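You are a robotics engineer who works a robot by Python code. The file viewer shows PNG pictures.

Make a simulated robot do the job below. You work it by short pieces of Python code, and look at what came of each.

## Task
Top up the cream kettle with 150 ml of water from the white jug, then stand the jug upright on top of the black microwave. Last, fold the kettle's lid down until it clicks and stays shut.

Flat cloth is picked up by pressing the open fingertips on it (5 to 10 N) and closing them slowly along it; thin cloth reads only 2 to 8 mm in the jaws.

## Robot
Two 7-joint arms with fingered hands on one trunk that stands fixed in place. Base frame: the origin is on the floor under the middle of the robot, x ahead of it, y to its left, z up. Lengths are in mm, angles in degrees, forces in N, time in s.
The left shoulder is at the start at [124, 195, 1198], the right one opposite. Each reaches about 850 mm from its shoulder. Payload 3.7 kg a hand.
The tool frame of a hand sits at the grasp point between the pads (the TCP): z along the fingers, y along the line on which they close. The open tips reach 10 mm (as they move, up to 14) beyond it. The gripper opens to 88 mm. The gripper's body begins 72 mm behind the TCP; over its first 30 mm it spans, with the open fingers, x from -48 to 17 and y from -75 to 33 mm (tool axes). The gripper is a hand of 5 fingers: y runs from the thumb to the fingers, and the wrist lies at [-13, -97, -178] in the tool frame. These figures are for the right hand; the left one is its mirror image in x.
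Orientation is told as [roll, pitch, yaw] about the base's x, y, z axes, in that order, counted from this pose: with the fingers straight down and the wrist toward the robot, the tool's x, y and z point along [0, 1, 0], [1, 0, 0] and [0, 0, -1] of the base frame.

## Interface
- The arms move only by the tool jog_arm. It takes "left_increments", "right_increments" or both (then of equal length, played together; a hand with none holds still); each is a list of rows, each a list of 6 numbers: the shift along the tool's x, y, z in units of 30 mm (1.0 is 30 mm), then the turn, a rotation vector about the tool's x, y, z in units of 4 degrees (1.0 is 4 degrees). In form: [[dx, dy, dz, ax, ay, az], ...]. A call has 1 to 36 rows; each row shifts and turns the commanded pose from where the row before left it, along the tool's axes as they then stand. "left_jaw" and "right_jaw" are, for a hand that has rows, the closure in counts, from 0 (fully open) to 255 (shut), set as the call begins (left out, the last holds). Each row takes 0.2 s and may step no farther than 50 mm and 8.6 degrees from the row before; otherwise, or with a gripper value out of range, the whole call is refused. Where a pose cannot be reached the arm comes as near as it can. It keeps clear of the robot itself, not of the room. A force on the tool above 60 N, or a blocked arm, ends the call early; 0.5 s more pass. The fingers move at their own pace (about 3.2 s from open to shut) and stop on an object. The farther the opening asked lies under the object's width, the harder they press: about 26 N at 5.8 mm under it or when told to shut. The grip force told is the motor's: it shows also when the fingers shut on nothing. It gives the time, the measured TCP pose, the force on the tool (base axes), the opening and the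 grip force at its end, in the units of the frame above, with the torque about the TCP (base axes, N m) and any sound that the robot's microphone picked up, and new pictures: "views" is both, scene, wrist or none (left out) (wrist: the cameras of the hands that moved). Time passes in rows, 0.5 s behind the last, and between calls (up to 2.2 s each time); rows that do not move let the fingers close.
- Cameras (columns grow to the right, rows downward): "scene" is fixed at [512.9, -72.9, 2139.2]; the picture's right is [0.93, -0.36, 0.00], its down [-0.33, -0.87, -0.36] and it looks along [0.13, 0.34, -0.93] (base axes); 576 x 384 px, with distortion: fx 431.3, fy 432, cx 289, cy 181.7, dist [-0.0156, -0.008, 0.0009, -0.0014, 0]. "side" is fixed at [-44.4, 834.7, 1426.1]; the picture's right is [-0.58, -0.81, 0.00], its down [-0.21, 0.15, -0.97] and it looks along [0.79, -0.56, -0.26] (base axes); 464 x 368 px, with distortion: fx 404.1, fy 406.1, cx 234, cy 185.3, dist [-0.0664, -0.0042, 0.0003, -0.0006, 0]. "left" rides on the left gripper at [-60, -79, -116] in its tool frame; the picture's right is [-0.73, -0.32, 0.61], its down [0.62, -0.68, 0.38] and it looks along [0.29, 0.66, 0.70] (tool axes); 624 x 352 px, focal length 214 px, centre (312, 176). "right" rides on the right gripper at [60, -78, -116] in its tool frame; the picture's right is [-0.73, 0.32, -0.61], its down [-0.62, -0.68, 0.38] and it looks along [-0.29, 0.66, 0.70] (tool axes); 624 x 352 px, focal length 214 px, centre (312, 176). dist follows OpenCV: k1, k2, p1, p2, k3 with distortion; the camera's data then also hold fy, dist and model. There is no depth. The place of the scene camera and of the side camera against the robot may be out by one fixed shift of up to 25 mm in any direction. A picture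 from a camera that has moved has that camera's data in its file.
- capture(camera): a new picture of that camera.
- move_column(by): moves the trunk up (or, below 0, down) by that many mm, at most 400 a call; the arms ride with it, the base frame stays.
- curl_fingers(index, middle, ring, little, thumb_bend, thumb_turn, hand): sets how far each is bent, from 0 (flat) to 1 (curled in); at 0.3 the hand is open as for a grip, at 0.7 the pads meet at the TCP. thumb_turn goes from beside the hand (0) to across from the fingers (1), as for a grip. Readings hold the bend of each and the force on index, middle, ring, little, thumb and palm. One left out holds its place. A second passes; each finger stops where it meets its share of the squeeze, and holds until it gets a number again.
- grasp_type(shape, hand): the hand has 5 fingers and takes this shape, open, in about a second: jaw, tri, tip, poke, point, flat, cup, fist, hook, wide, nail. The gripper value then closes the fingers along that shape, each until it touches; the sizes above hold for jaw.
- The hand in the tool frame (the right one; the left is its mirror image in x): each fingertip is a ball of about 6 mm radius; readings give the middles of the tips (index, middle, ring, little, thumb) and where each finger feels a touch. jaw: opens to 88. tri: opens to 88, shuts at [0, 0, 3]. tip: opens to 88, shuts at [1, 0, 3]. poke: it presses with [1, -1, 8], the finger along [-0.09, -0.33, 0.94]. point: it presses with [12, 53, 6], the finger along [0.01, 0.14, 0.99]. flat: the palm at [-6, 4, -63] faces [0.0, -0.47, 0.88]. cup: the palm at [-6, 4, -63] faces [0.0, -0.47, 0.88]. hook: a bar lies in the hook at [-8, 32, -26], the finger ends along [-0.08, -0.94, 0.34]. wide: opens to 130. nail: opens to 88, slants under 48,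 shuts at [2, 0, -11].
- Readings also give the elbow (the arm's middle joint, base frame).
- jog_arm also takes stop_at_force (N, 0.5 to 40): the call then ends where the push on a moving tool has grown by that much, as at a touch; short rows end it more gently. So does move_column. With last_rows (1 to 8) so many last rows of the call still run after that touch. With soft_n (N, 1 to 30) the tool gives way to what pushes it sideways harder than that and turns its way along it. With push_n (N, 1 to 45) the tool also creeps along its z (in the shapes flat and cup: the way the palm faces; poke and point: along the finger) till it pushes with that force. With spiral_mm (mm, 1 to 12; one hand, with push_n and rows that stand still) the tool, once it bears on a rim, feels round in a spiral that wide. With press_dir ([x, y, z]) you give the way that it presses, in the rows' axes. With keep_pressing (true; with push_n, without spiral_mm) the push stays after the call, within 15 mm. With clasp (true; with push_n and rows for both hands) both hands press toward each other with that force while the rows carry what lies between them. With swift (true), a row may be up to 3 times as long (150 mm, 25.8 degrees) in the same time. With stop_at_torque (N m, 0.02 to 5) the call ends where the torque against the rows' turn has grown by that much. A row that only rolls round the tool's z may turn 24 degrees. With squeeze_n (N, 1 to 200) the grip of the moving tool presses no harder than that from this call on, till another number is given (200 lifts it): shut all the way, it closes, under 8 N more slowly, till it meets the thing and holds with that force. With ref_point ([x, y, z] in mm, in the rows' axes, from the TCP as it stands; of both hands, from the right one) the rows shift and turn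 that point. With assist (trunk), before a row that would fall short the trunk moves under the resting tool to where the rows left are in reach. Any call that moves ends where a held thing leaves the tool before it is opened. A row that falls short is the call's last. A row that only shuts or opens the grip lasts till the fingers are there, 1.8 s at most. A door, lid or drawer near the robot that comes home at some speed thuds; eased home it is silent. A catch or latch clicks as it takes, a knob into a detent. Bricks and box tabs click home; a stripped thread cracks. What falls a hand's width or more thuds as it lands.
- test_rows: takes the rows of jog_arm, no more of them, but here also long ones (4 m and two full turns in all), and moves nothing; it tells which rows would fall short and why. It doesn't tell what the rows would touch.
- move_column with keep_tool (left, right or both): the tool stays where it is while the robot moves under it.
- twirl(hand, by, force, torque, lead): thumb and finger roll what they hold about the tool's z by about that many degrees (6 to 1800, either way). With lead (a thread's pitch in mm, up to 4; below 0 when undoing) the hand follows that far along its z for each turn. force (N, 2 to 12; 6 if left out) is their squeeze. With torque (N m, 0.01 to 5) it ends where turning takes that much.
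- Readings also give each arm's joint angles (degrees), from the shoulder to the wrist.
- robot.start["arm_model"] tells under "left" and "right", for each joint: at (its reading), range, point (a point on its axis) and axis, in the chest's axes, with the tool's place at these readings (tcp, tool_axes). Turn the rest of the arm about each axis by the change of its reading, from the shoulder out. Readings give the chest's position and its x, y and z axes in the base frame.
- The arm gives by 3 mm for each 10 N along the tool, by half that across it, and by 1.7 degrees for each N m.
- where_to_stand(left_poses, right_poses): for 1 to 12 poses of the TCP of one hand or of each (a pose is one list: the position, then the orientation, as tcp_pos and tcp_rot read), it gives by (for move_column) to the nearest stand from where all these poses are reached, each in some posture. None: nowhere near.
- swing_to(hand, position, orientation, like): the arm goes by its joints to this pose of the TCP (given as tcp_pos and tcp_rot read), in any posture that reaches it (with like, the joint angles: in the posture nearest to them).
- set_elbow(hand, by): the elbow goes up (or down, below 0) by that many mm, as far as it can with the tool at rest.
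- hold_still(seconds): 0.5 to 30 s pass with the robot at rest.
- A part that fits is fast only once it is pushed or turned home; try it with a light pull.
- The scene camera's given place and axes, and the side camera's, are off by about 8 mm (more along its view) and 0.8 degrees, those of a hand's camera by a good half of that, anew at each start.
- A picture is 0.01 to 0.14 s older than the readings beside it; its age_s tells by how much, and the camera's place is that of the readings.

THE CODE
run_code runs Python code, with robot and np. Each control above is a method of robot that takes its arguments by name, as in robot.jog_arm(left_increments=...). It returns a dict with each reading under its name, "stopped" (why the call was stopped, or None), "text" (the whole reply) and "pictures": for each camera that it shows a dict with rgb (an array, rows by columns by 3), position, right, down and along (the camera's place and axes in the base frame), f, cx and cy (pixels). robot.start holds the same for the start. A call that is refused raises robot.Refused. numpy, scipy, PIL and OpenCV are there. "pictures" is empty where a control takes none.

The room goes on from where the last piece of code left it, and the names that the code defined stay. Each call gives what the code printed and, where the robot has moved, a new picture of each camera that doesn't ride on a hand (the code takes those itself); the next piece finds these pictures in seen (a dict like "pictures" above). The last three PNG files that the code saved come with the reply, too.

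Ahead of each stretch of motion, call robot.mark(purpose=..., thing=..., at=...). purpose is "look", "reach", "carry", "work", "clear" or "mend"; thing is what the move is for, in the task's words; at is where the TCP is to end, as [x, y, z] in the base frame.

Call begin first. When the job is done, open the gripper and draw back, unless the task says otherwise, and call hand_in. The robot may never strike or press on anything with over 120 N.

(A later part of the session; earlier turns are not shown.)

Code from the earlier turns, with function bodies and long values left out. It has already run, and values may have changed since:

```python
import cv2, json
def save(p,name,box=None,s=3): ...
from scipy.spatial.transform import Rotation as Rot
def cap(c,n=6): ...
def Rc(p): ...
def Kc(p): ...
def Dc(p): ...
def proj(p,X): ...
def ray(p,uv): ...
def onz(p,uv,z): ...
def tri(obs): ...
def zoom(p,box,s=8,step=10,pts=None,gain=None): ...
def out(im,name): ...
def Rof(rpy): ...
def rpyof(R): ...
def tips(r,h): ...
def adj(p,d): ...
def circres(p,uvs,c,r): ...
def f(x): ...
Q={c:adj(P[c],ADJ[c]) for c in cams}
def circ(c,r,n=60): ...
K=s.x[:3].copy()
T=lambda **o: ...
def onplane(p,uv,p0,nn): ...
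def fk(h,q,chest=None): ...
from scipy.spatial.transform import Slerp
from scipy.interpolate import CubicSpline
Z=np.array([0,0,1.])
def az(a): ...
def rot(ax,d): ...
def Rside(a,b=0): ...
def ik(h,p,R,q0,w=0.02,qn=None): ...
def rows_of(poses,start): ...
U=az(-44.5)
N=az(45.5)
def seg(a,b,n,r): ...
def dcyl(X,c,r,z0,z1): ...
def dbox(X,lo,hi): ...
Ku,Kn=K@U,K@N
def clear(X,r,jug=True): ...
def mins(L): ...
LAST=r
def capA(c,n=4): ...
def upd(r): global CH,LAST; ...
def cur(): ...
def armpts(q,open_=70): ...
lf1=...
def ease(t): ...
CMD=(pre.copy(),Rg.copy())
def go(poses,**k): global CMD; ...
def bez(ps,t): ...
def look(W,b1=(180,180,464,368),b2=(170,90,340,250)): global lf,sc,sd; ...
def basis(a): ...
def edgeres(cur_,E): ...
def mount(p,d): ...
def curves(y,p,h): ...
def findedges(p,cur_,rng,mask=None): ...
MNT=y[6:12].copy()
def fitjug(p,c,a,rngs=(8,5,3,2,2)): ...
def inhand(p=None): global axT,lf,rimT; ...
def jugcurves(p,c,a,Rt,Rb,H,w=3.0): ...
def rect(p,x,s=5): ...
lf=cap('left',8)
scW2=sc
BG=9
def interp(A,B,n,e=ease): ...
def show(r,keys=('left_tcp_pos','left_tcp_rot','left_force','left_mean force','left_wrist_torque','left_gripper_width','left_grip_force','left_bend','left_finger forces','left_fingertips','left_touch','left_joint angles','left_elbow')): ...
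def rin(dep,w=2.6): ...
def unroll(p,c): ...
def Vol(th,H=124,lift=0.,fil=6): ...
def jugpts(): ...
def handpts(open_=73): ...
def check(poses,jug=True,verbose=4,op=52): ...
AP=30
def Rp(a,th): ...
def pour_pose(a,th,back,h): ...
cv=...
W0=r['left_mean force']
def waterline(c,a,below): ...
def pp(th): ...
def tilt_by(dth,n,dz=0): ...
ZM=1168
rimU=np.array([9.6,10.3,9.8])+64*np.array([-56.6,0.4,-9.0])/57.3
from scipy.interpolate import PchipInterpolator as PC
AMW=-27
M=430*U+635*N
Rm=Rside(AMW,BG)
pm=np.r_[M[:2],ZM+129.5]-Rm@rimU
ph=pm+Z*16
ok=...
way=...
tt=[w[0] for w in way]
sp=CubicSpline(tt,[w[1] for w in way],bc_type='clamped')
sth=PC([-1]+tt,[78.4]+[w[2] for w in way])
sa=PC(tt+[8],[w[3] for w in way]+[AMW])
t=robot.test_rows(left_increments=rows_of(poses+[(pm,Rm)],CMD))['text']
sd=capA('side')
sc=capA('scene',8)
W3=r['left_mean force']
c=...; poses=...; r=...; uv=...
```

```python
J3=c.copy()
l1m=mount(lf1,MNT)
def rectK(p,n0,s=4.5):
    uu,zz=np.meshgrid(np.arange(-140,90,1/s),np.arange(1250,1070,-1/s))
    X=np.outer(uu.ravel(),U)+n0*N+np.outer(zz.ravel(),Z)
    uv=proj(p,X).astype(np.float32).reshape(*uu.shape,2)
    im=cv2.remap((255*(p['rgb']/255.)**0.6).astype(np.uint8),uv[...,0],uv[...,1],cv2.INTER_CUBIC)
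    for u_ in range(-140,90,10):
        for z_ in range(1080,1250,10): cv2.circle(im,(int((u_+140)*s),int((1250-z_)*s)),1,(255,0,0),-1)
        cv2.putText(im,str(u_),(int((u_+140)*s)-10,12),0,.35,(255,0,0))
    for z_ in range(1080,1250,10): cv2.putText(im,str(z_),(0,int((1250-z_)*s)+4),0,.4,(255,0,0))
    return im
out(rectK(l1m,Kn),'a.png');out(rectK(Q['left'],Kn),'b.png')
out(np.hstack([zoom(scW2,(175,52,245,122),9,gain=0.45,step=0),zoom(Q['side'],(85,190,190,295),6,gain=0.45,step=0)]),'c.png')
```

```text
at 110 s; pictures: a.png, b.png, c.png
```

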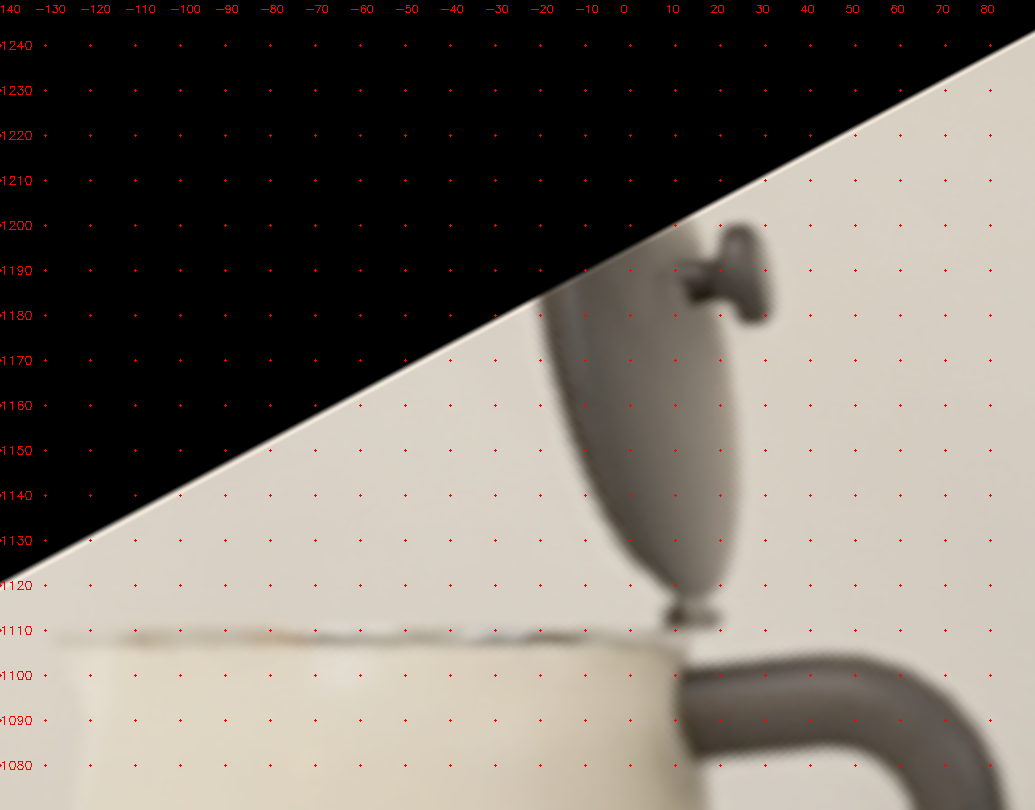

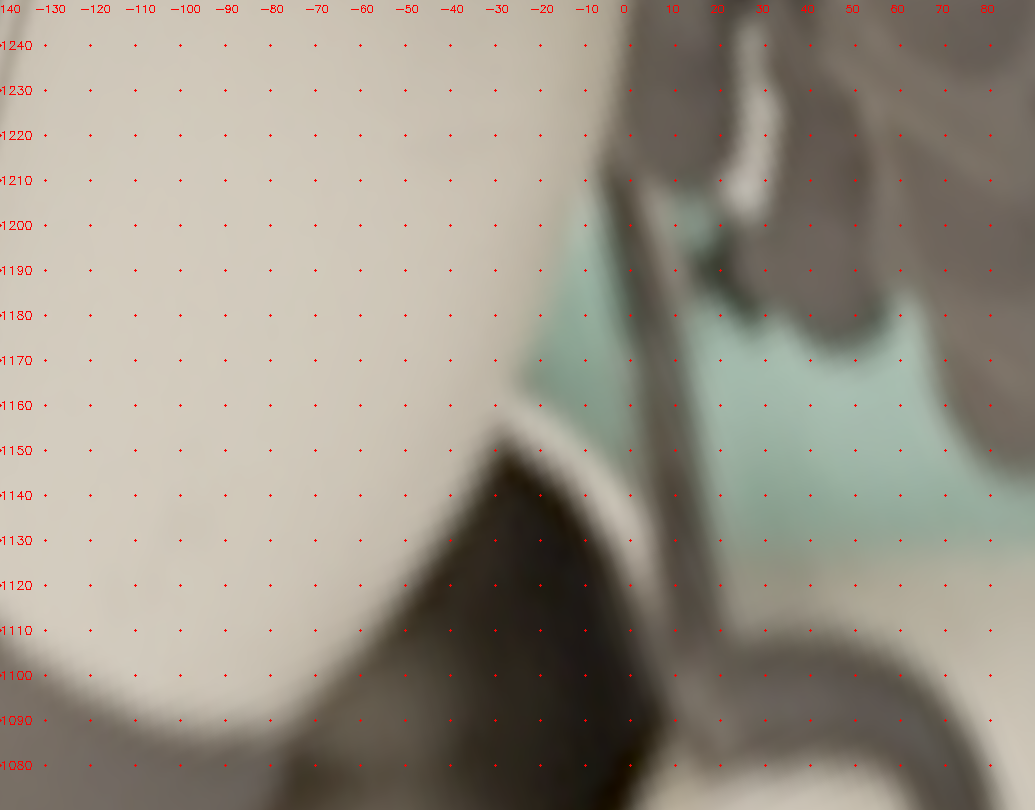

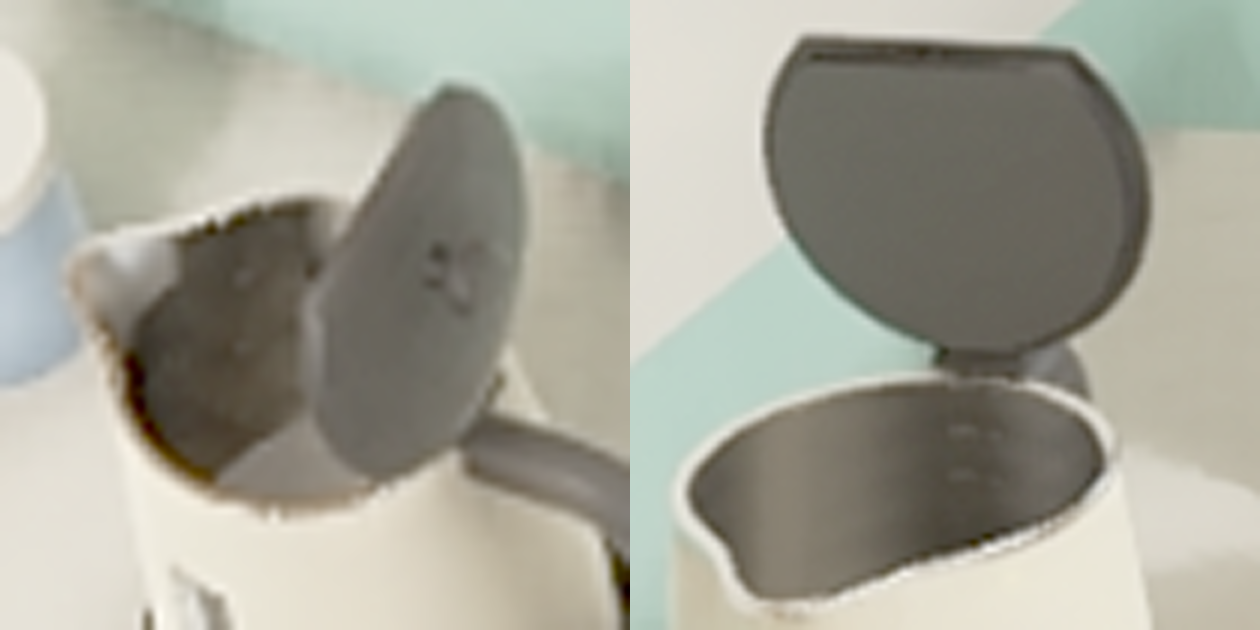

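```python
p0,R=CMD
pr=265*U+645*N+Z*1275
robot.mark(purpose='clear',thing='white jug',at=[float(v) for v in pr.round()])
sl=Slerp([0,1],Rot.from_matrix([R,Rp(-8,15)]))
poses=[(bez([p0,p0-80*az(AMW)+8*az(AMW+90)+Z*8,pr],ease(t)),sl(float(ease(np.clip((t-.35)/.65,0,1)))).as_matrix()) for t in np.linspace(0,1,10)[1:]]
H_,r_=handpts(70)
print([round((dcyl(H_@R_.T+p_,J3,47.5,1170,1301)-r_).min()) for p_,R_ in poses]);check(poses,jug=False,op=70)
r=go([CMD]*3,left_jaw=0);show(r)
if r['left_gripper_width']>120:
    r=go(poses);show(r)
    robot.mark(purpose='reach',thing="kettle's lid",at=[float(v) for v in (20*U+800*N+Z*1200).round()])
    r=upd(robot.grasp_type(shape='poke',hand='left'));show(r)
```

```text
[3, 14, 30, 48, 58, 68, 76, 83, 85]
0 [ 734.  147. 1248.] [ 41.  15. -26.  90. -21. -54. 128.] 0.0 micro 40
4 [ 673.  209. 1261.] [ 33.  23. -22. 107. -20. -61. 125.] 0.0 micro 72
8 [ 641.  274. 1275.] [ 29.  27. -21. 111. -34. -68. 125.] 0.0 micro 85
{'counter': 156, 'micro': 40, 'kettle': 258, 'spout': 338, 'khandle': 216, 'lid': 197, 'switch': 279, 'shelf': 194, 'wall': 341}
max step 27.43213043371429 5.794570879181226
time_s: 112.3 | tcp_pos: [739.0, 143.9, 1247.7] | tcp_rot: [-81.1, -1.2, 63.1] | force: [0.3, 0.1, -0.8] | mean force: [0.03, 0.12, -0.01] | wrist_torque: [0.0, -0.02, -0.01] | gripper_width: 129.3 | grip_force: 0.1 | bend: [0.13, 0.15, 0.12, 0.0, 0.0, 1.0] | finger forces: [0.0, 0.0, 0.1, 0.0, 0.1, 0.0] | fingertips: [[-5.6, 69.5, -11.5], [9.7, 71.1, -11.1], [22.8, 70.8, -14.2], [39.6, 65.9, -32.6], [-0.2, -70.7, -12.6]] | joint angles: [41.8, 14.2, -26.6, 88.9, -21.2, -53.1, 128.0] | elbow: [286.6, 261.5, 1126.6] | chest position: [30.2, -0.1, 1353.9]
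time_s: 114.6 | tcp_pos: [641.2, 276.9, 1273.5] | tcp_rot: [-81.0, -14.7, 81.9] | force: [0.7, 0.8, -1.4] | wrist_torque: [0.0, -0.04, 0.01] | gripper_width: 129.3 | grip_force: 0.1 | bend: [0.13, 0.15, 0.12, 0.0, 0.0, 1.0] | finger forces: [0.1, 0.0, 0.0, 0.1, 0.0, 0.0] | fingertips: [[-5.6, 69.5, -11.5], [9.7, 71.1, -11.1], [22.8, 70.8, -14.2], [39.6, 65.9, -32.6], [-0.2, -70.7, -12.6]] | joint angles: [29.4, 26.8, -20.7, 111.0, -34.2, -67.7, 125.1] | elbow: [224.5, 336.1, 1106.4] | chest position: [30.1, -0.1, 1354.0]
time_s: 116.2 | tcp_pos: [642.4, 276.0, 1273.7] | tcp_rot: [-81.0, -14.9, 81.9] | force: [0.1, -0.9, -0.2] | wrist_torque: [-0.02, 0.01, -0.02] | gripper_width: 0.1 | grip_force: 0.0 | bend: [0.67, 0.9, 0.93, 0.91, 1.0, 0.94] | finger forces: [0.0, 0.0, 0.0, 0.0, 0.0, 0.0] | fingertips: [[-1.9, 4.5, 4.5], [8.1, -3.2, -35.7], [20.9, -6.3, -42.3], [32.8, -6.9, -45.0], [-8.7, 1.1, -32.2]] | joint angles: [29.4, 26.7, -20.8, 111.0, -34.2, -67.7, 125.1] | elbow: [224.1, 332.8, 1103.7] | chest position: [30.1, -0.1, 1354.0]
at 116 s; pictures: scene, side
```

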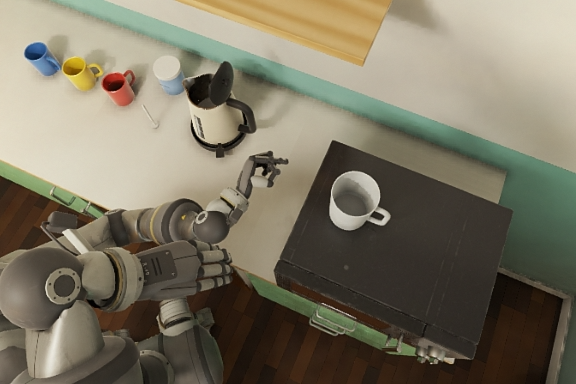

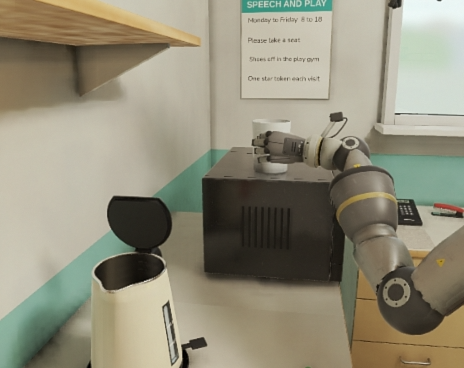

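```python
sc=capA('scene',8);lf=cap('left',4);sd=capA('side',4);p0,R=cur()
out(rect(sc,0),'a.png');out(zoom(mount(lf,MNT),(0,0,624,352),2,step=0,gain=0.7,pts=proj(mount(lf,MNT),np.vstack([tips(r,'left'),p0+R@[-1,-1,8],circ(K,59.4,24)]))),'b.png')
out(rectK(mount(lf,MNT),Kn),'c.png')
```

```text
at 116 s; pictures: a.png, b.png, c.png
```

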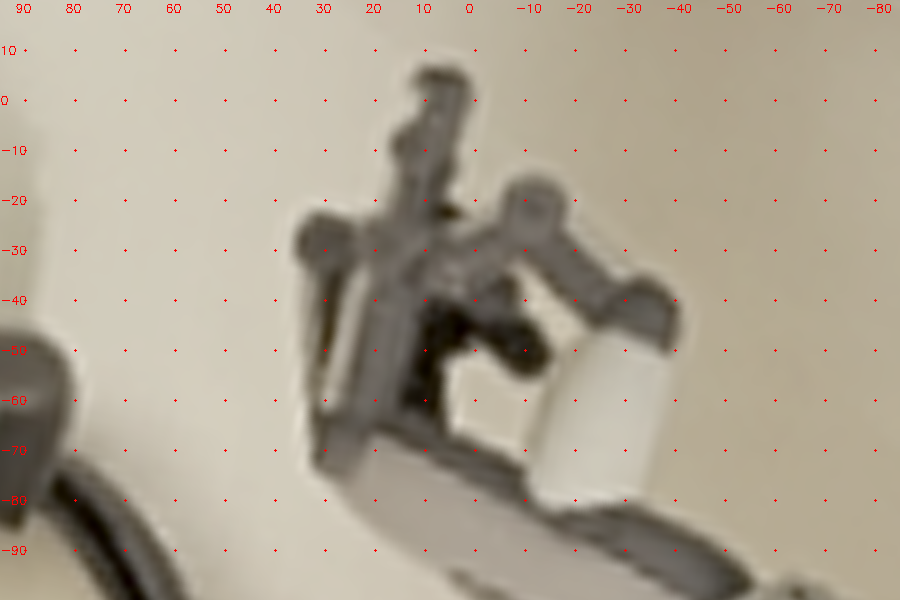

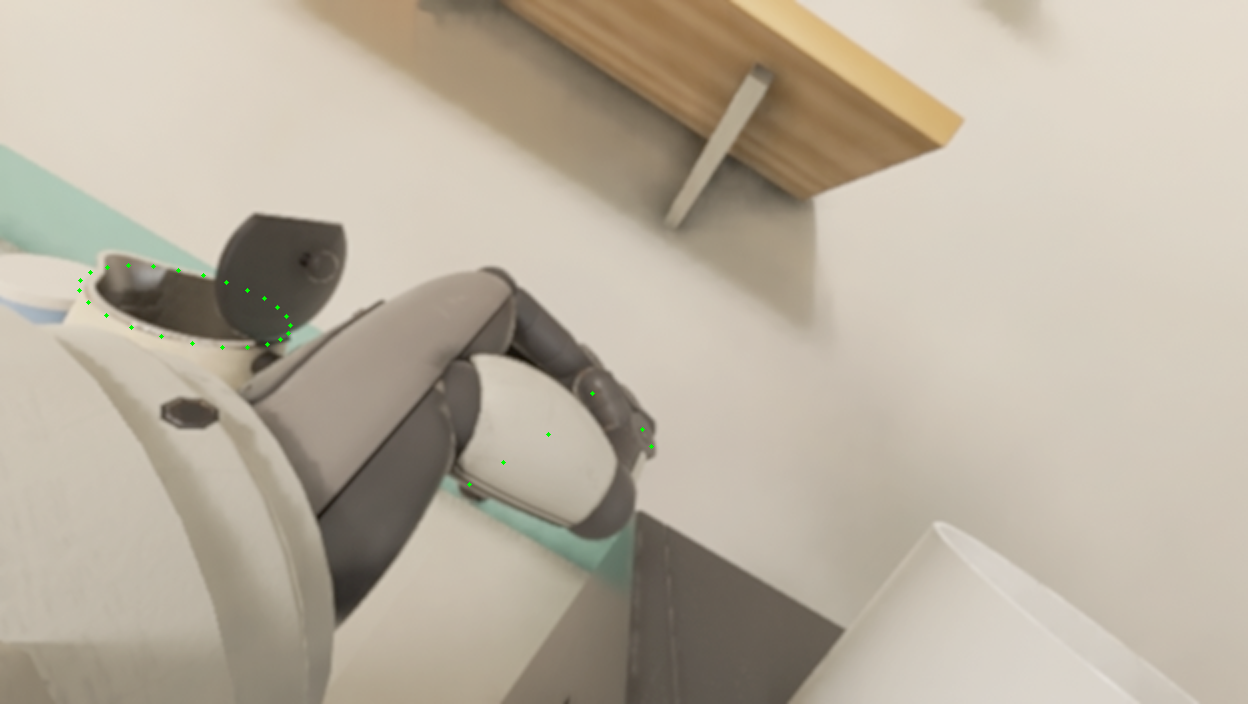

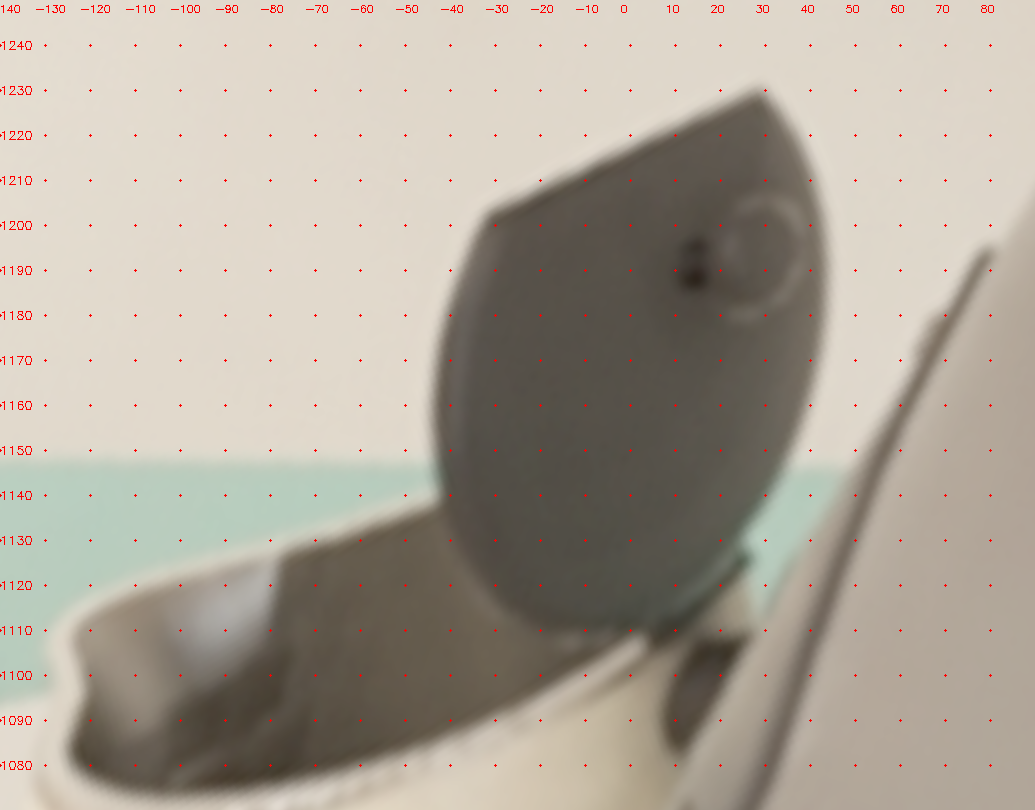

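```python
TIP=np.array([-1.9,3.5,4.2])
def handpts(open_=0):
    L=seg([-4,17,-27],[-5,24,-70],3,8.5)+[(np.array(p,float),rr) for p,rr in [((10,28,-28),8),((9,5,-27),7),((23,26,-32),8),((22,4,-32),7),((37,22,-42),8),((35,3,-38),7),((-6,-11,-22),8),((-2,-33,-44),10),((0,-26,-70),13),((38,20,-78),10)]]+seg([13,-97,-178],[13,-40,-108],4,36)+[(np.array([-62,-84,-122.]),26),(np.array([13,-97,-178.]),46)]
    return np.array([a for a,_ in L]),np.array([r for _,r in L])
HG=14*U+Kn*N+Z*1114
def lidax(ph): ph=np.radians(ph);return -U*np.cos(ph)+Z*np.sin(ph),U*np.sin(ph)+Z*np.cos(ph)
def lidpt(ph,off=0,rho=86,dn=-27): e,m=lidax(ph);return HG+rho*e+dn*N+(11+off)*m
def lidclear(X,rr,ph):
    e,m=lidax(ph);Y=np.c_[(X-HG)@e,(X-HG)@N,(X-HG)@m]
    return (dcyl(Y,np.array([61,0]),59,-4,6)-rr).min(),(dcyl(Y,np.array([74,0]),12,0,30)-rr).min()
def plan(A,B):
    sl=Slerp([0,1],Rot.from_matrix([A,B]));o=[]
    for ph in np.linspace(80,0,9):
        R=sl((80-ph)/80).as_matrix();o.append((ph,lidpt(ph)-R@TIP,R))
    return o
def Rh(a,b,th):
    # hand's long axis at heading a, dip b, pronated by th
    h=az(a)*np.cos(np.radians(b))-Z*np.sin(np.radians(b))
    return rot(h,th)@rot(az(a+90),b)@Rside(a-38.6,0)
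for A,B in [((80,0,115),(65,5,100)),((90,0,110),(70,5,95)),((100,0,100),(75,5,90)),((100,-10,105),(75,0,90)),((110,-10,90),(80,0,85))]:
    pl=plan(Rh(*A),Rh(*B));q=np.array(LAST['left_joint angles'])
    for p,R in interp(CMD,(pl[0][1],pl[0][2]),8): q,e=ik('left',p,R,q)
    print(A,B,'turn',np.degrees(Rot.from_matrix(Rh(*A)@CMD[1].T).magnitude()).round())
    for ph,p,R in pl[::4]:
        q,e=ik('left',p,R,q);X,rr=armpts(q);c=clear(X,rr,jug=False);c.pop('lid');k=min(c,key=c.get)
        print('  ',ph,q.round(),round(e,1),np.round(lidclear(X,rr,ph)),k,round(c[k]),'finger.normal',round(-(R@[.09,-.33,.94])@lidax(ph)[1],2))
```

```text
(80, 0, 115) (65, 5, 100) turn 107.0
   80.0 [ 46.  48. -38.  81. -30. -98.  56.] 0.0 [15. 27.] khandle 84 finger.normal 0.78
   40.0 [ 31.  60. -31.  92. -21. -90.  68.] 0.0 [13. 22.] kettle 62 finger.normal 0.95
   0.0 [ 17.  67. -28.  95. -17. -80.  85.] 0.0 [ 4. 19.] kettle 11 finger.normal 0.86
(90, 0, 110) (70, 5, 95) turn 107.0
   80.0 [  50.   42.  -38.   71.  -36. -103.   61.] 0.0 [16. 26.] khandle 83 finger.normal 0.76
   40.0 [ 34.  55. -30.  87. -25. -96.  70.] 0.0 [15. 22.] kettle 62 finger.normal 0.96
   0.0 [ 18.  62. -24.  93. -20. -83.  87.] 0.0 [ 4. 19.] kettle 11 finger.normal 0.88
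(100, 0, 100) (75, 5, 90) turn 105.0
   80.0 [  54.   36.  -35.   60.  -42. -107.   71.] 0.0 [15. 23.] khandle 83 finger.normal 0.7
   40.0 [  36.   49.  -27.   82.  -32. -100.   75.] 0.0 [17. 23.] kettle 63 finger.normal 0.95
   0.0 [ 19.  57. -21.  90. -24. -87.  88.] 0.0 [ 5. 20.] kettle 12 finger.normal 0.89
(100, -10, 105) (75, 0, 90) turn 113.0
   80.0 [  53.   34.  -39.   55.  -50. -105.   69.] 0.0 [20. 21.] khandle 78 finger.normal 0.82
   40.0 [ 36.  49. -30.  80. -38. -99.  75.] 0.0 [14. 23.] kettle 56 finger.normal 0.95
   0.0 [ 19.  57. -23.  89. -30. -87.  91.] 0.0 [ 2. 22.] kettle 9 finger.normal 0.84
(110, -10, 90) (80, 0, 85) turn 109.0
   80.0 [  58.   28.  -34.   40.  -57. -108.   86.] 0.0 [18. 19.] khandle 74 finger.normal 0.76
   40.0 [  38.   43.  -27.   74.  -45. -102.   83.] 0.0 [15. 24.] kettle 55 finger.normal 0.93
   0.0 [ 20.  52. -20.  86. -34. -89.  93.] 0.0 [ 2. 22.] kettle 9 finger.normal 0.85
at 116 s; pictures: none, as the robot has not moved
```

```python
RA,RB=Rh(72,6,106),Rh(58,19,92)
pl=plan(RA,RB)
pa=lidpt(80,18)-RA@TIP
sl=Slerp([0,1],Rot.from_matrix([CMD[1],RA]))
def ease2(t,k=.25):
    v=1/(1-k);return v*t*t/(2*k) if t<k else (1-v*(1-t)**2/(2*k) if t>1-k else v*(t-k/2))
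poses=[(bez([CMD[0],pa+90*U-15*N+Z*30,pa],ease2(t)),sl(min(1,ease2(t))).as_matrix()) for t in np.linspace(0,1,18)[1:]]
check(poses,jug=False)
q=np.array(LAST['left_joint angles']);cl=[]
for p,R in poses: q,e=ik('left',p,R,q);cl.append(min(lidclear(*armpts(q),80)))
for ph,p,R in pl:
    q,e=ik('left',p,R,q);X,rr=armpts(q);c=clear(X,rr,jug=False);c.pop('lid');k=min(c,key=c.get);cl.append(min(lidclear(X,rr,ph)))
    print('  ',ph,q.round(),round(e,1),np.round(lidclear(X,rr,ph)),k,round(c[k]),round(-(R@[.09,-.33,.94])@lidax(ph)[1],2))
t=robot.test_rows(left_increments=rows_of(poses+[(p,R) for _,p,R in pl],CMD))['text'];print(t,min(cl))
if t.startswith('every') and min(cl)>7:
    robot.mark(purpose='reach',thing="kettle's lid",at=[float(v) for v in pa.round()])
    r=go(poses);show(r)
    look(np.array([lidpt(80,-6),tips(r,'left')[0]]),(60,130,330,340),(170,40,290,160))
```

```text
0 [ 641.  278. 1274.] [ 29.  27. -21. 111. -34. -68. 124.] 0.0 micro 121
4 [ 635.  358. 1257.] [ 31.  37. -19. 109. -23. -76. 108.] 0.0 lid 150
8 [ 619.  454. 1235.] [ 36.  46. -22. 102. -16. -84.  88.] 0.0 lid 72
12 [ 594.  524. 1214.] [ 42.  50. -30.  92. -19. -91.  69.] 0.0 lid 28
16 [ 579.  549. 1205.] [ 43.  51. -35.  87. -22. -94.  61.] 0.0 lid 10
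{'counter': 157, 'micro': 121, 'kettle': 99, 'spout': 168, 'khandle': 92, 'lid': 10, 'switch': 254, 'shelf': 180, 'wall': 237}
max step 28.342376853096486 7.444792855372605
   80.0 [ 41.  53. -34.  89. -21. -93.  62.] 0.0 [10. 31.] khandle 89 0.62
   70.0 [ 38.  56. -31.  92. -17. -91.  64.] 0.0 [12. 29.] kettle 87 0.71
   60.0 [ 34.  59. -29.  94. -13. -89.  66.] 0.0 [14. 27.] kettle 82 0.79
   50.0 [ 31.  62. -26.  96.  -9. -87.  68.] 0.0 [15. 25.] kettle 76 0.86
   40.0 [ 27.  65. -24.  97.  -6. -84.  71.] 0.0 [14. 23.] kettle 67 0.91
   30.0 [ 22.  68. -22.  98.  -3. -81.  75.] 0.0 [14. 22.] kettle 57 0.95
   20.0 [ 18.  70. -20.  98.  -0. -77.  78.] 0.0 [13. 20.] kettle 45 0.97
   10.0 [ 14.  72. -19.  98.   2. -74.  81.] 0.0 [12. 18.] kettle 32 0.98
   0.0 [ 11.  73. -18.  97.   3. -70.  84.] 0.0 [11. 17.] kettle 18 0.97
every row is in reach
left fingertips at the last pose, as now bent (base frame): [[513.0, 626.0, 1125.0], [491.0, 607.0, 1154.0], [476.0, 609.0, 1159.0], [465.0, 613.0, 1161.0], [508.0, 602.0, 1153.0]] 10.173233413533886
time_s: 120.0 | tcp_pos: [580.1, 550.1, 1203.6] | tcp_rot: [22.2, -42.7, 54.7] | force: [0.0, 0.7, 0.7] | wrist_torque: [0.0, -0.02, -0.04] | gripper_width: 0.1 | grip_force: 0.0 | bend: [0.71, 0.93, 0.95, 0.96, 1.0, 1.0] | finger forces: [0.0, 0.1, 0.1, 0.0, 0.1, 0.1] | fingertips: [[-2.3, 0.0, 3.0], [8.2, -2.2, -39.3], [20.4, -6.0, -45.7], [31.7, -7.5, -51.9], [-5.3, -3.5, -34.3]] | joint angles: [43.4, 50.4, -34.5, 86.9, -22.0, -93.3, 61.0] | elbow: [224.5, 442.2, 1206.8] | chest position: [30.0, -0.1, 1354.1]
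at 120 s; pictures: scene, side, a.png, b.png, c.png
```

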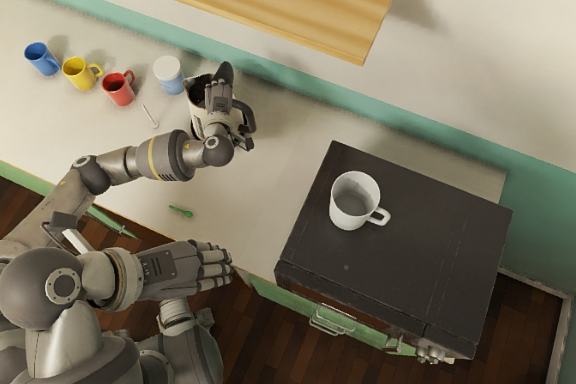

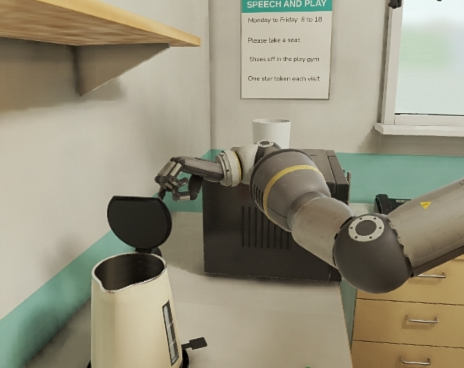

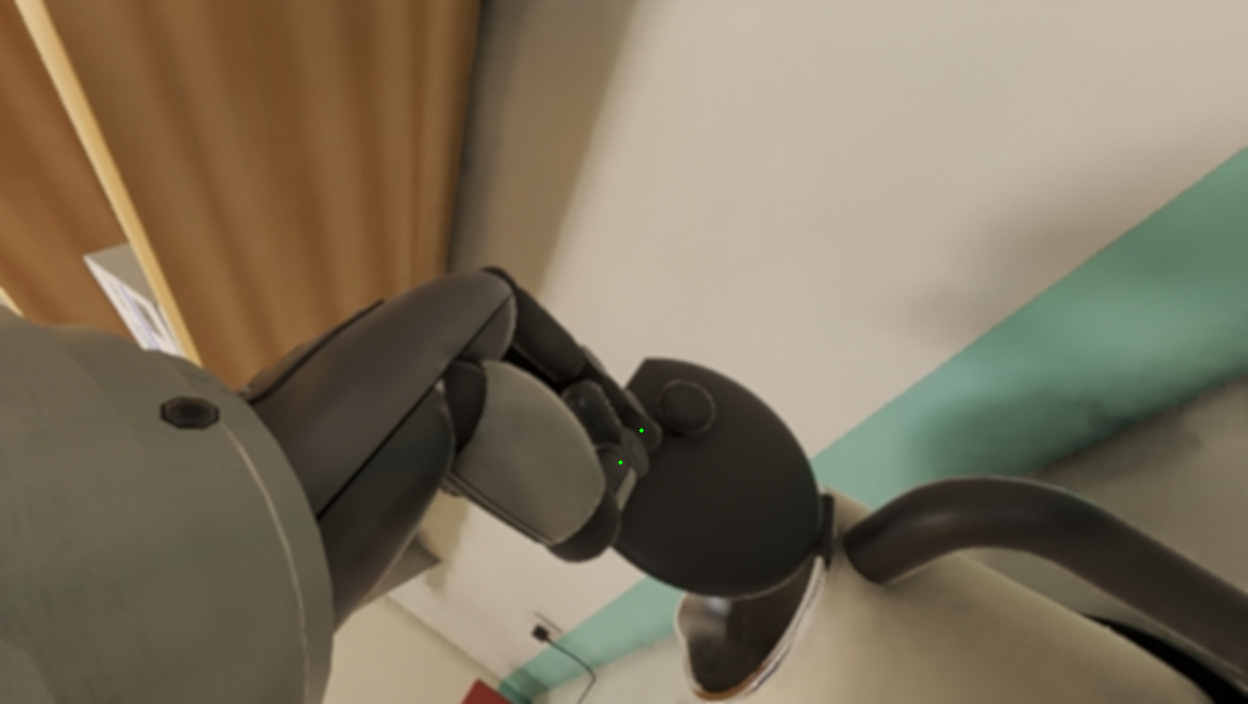

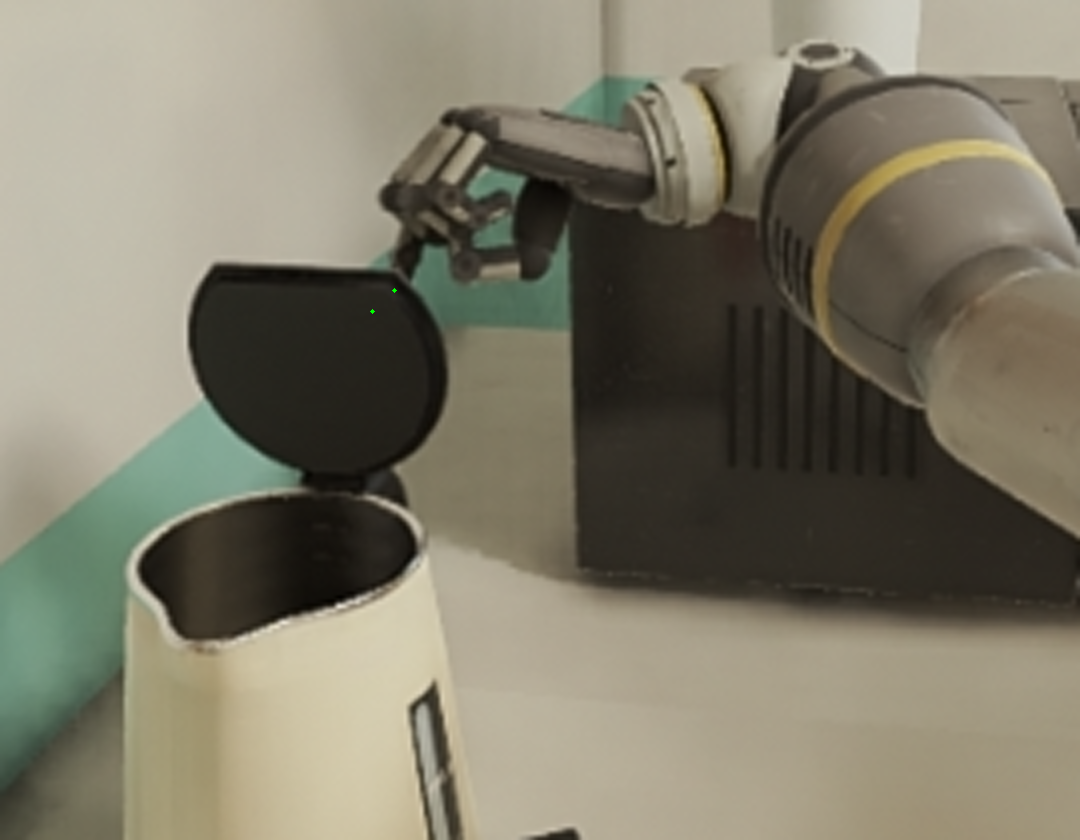

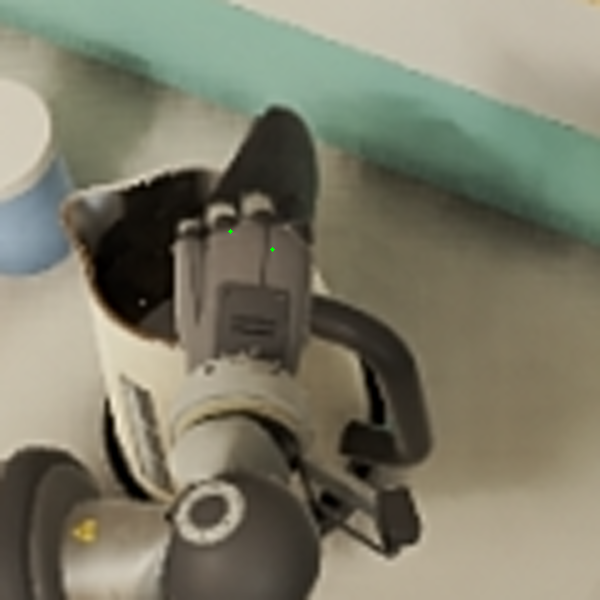

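```python
TIP=np.array([-2.3,0.3,3.2])
slL=Slerp([0,1],Rot.from_matrix([RA,RB]))
def lp(ph,off=0):
    R=slL(float(np.clip((80-ph)/76,0,1))).as_matrix();return lidpt(ph,off)-R@TIP,R
poses=[lp(80,13),lp(80,6.5)]+[lp(p) for p in np.arange(80,3,-4.)]+[lp(2),lp(0),lp(0,-3)]
robot.mark(purpose='work',thing="kettle's lid",at=[float(v) for v in poses[-1][0].round()])
r=go(poses,stop_at_force=3.5);show(r)
look(np.array([tips(r,'left')[0]]),(40,150,310,368),(150,40,290,170))
```

```text
time_s: 127.0 | tcp_pos: [509.7, 624.7, 1125.9] | tcp_rot: [2.3, -32.6, 55.9] | force: [-0.1, -0.6, 1.2] | wrist_torque: [-0.03, 0.0, -0.02] | gripper_width: 0.1 | grip_force: 0.0 | bend: [0.71, 0.93, 0.95, 0.96, 1.0, 1.0] | finger forces: [1.3, 0.1, 0.0, 0.1, 0.1, 0.1] | fingertips: [[-2.3, 0.0, 3.0], [8.2, -2.2, -39.3], [20.4, -6.0, -45.7], [31.7, -7.5, -51.9], [-5.2, -3.1, -34.8]] | touch: [[-2.5, -2.0, 7.2], -, -, -, -] | joint angles: [11.3, 72.5, -17.4, 95.8, 3.1, -68.6, 83.6] | elbow: [99.1, 509.4, 1253.4] | chest position: [30.0, -0.4, 1354.2] | heard: click | stopped in row 25 (left hand): the force on the tool changed by as much as was asked; the commanded pose now lies on the row's line, as far along as the tool got
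at 127 s; pictures: scene, side, a.png, b.png, c.png
```

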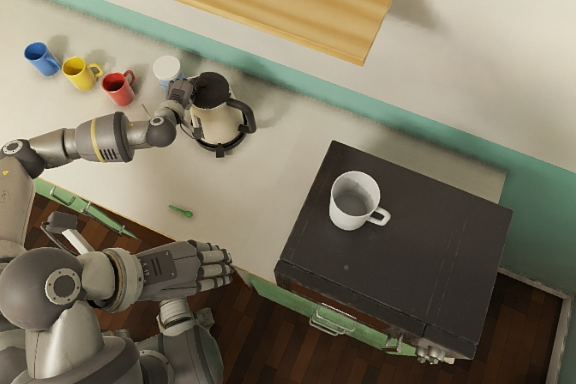

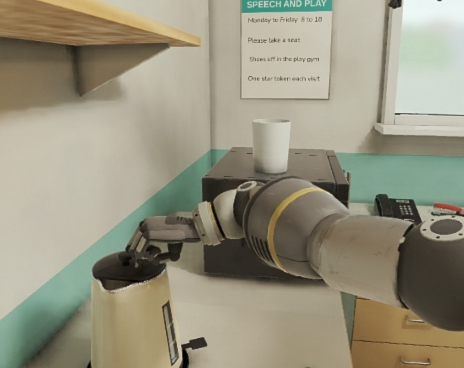

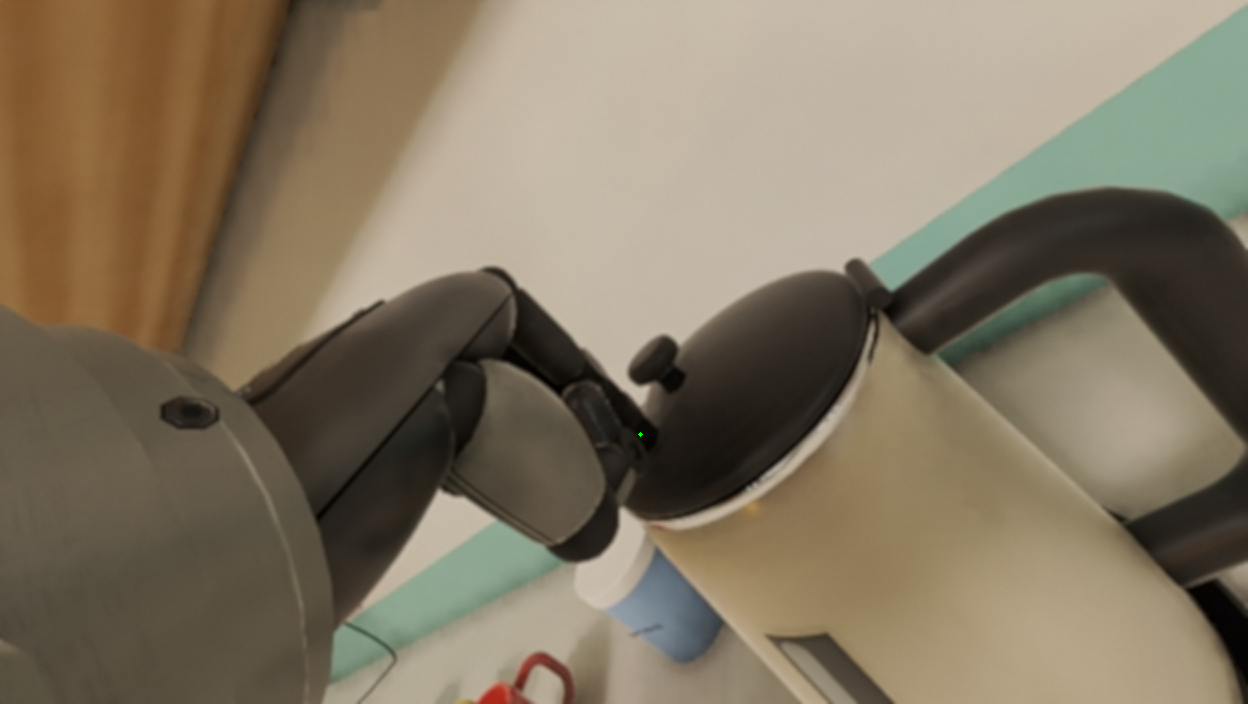

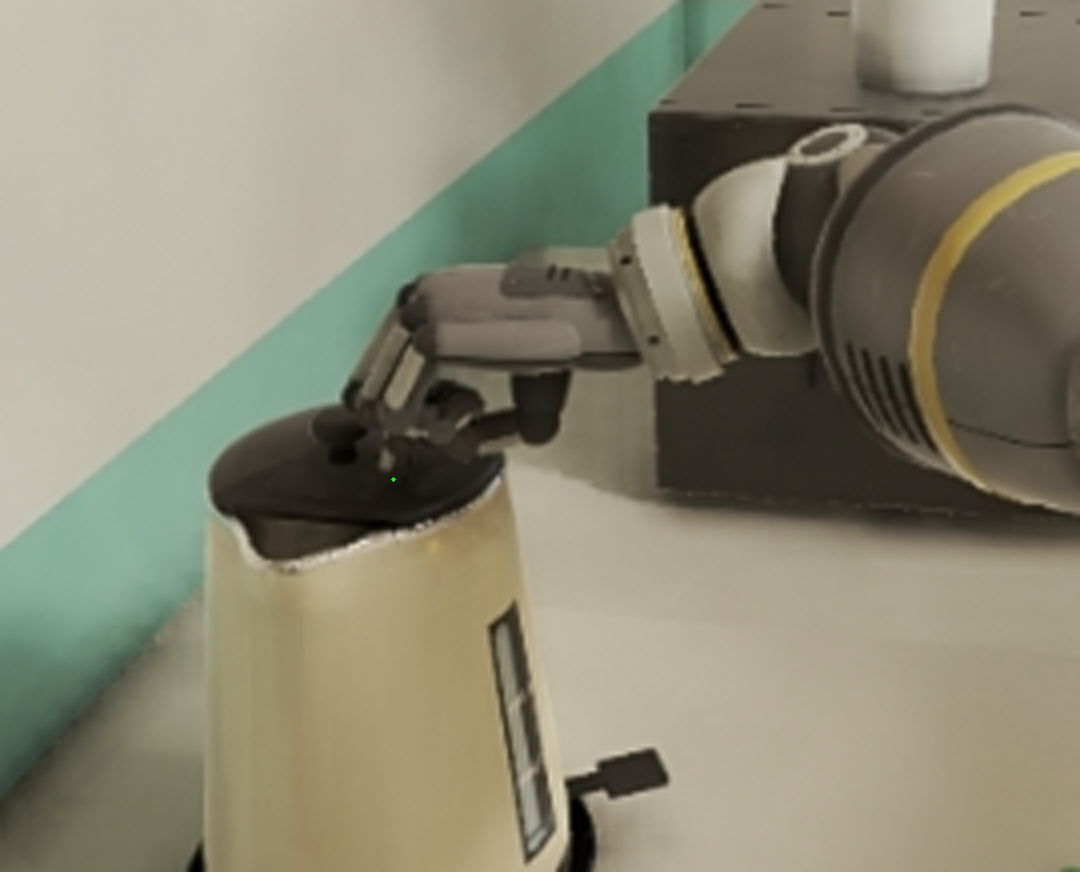

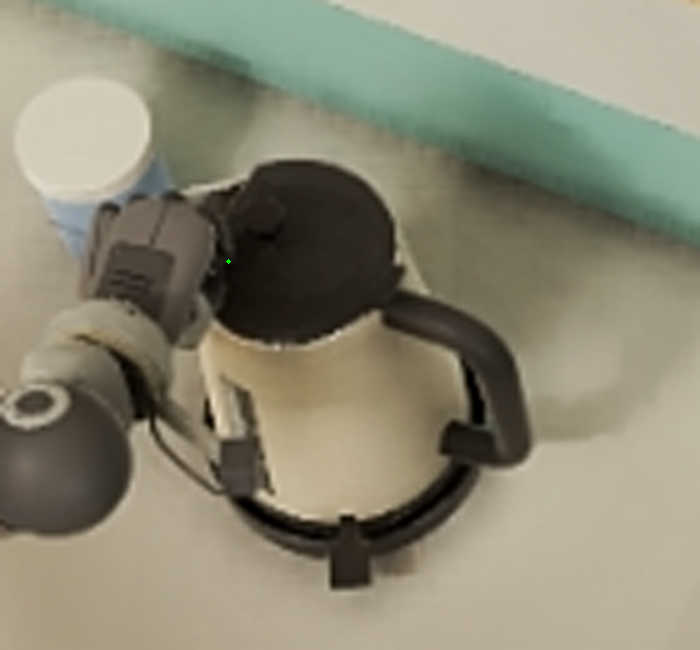

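```python
sdc=sd
p0,R=CMD;pe=p0+Z*140-70*N
robot.mark(purpose='clear',thing="kettle's lid",at=[float(v) for v in pe.round()])
poses=[(bez([p0,p0+Z*80,pe],ease(t)),R) for t in np.linspace(0,1,9)[1:]]
t=robot.test_rows(left_increments=rows_of(poses,CMD))['text'];print(t)
if t.startswith('every'):
    r=go(poses);show(r)
    r=upd(robot.grasp_type(shape='jaw',hand='left'));show(r)
    sd=capA('side',6);sc=capA('scene',6)
    out(np.hstack([zoom(p,(70,190,260,368),3,step=0) for p in (Q['side'],sdc,sd)]),'a.png')
    out(np.vstack([zoom(p,(10,30,410,240),3,step=0) for p in (Q['scene'],sc)]),'b.png')
    out(zoom(cap('left',2),(0,0,624,352),2,step=0),'c.png')
```

```text
every row is in reach
left fingertips at the last pose, as now bent (base frame): [[463.0, 575.0, 1264.0], [442.0, 559.0, 1298.0], [428.0, 561.0, 1303.0], [416.0, 563.0, 1308.0], [454.0, 554.0, 1295.0]]
time_s: 129.0 | tcp_pos: [460.0, 575.5, 1267.2] | tcp_rot: [2.3, -32.6, 55.9] | force: [-0.1, 0.1, 0.0] | wrist_torque: [0.0, -0.01, -0.02] | gripper_width: 0.1 | grip_force: 0.1 | bend: [0.71, 0.93, 0.95, 0.96, 1.0, 1.0] | finger forces: [0.0, 0.0, 0.0, 0.0, 0.1, 0.0] | fingertips: [[-2.1, 1.2, 3.8], [8.2, -2.2, -39.3], [20.4, -6.0, -45.7], [31.7, -7.5, -51.9], [-5.2, -3.1, -34.8]] | joint angles: [11.0, 102.8, -18.1, 116.7, 27.0, -77.1, 95.7] | elbow: [65.2, 521.7, 1420.6] | chest position: [30.2, -0.2, 1354.2]
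time_s: 129.9 | tcp_pos: [459.9, 575.5, 1267.3] | tcp_rot: [2.1, -32.4, 55.8] | force: [-0.2, 0.0, -0.4] | wrist_torque: [0.0, 0.04, -0.01] | gripper_width: 79.3 | grip_force: 0.0 | bend: [0.31, 0.34, 0.37, 0.4, 0.36, 0.98] | finger forces: [0.0, 0.0, 0.1, 0.0, 0.0, 0.1] | fingertips: [[-4.7, 47.9, 2.7], [9.3, 44.7, 3.4], [23.1, 42.4, 2.4], [38.1, 39.6, -11.9], [0.4, -47.8, 2.9]] | joint angles: [11.1, 102.8, -18.1, 116.7, 27.1, -77.1, 95.6] | elbow: [65.2, 521.7, 1420.6] | chest position: [30.1, -0.1, 1354.2]
at 135 s; pictures: scene, side, a.png, b.png, c.png
```

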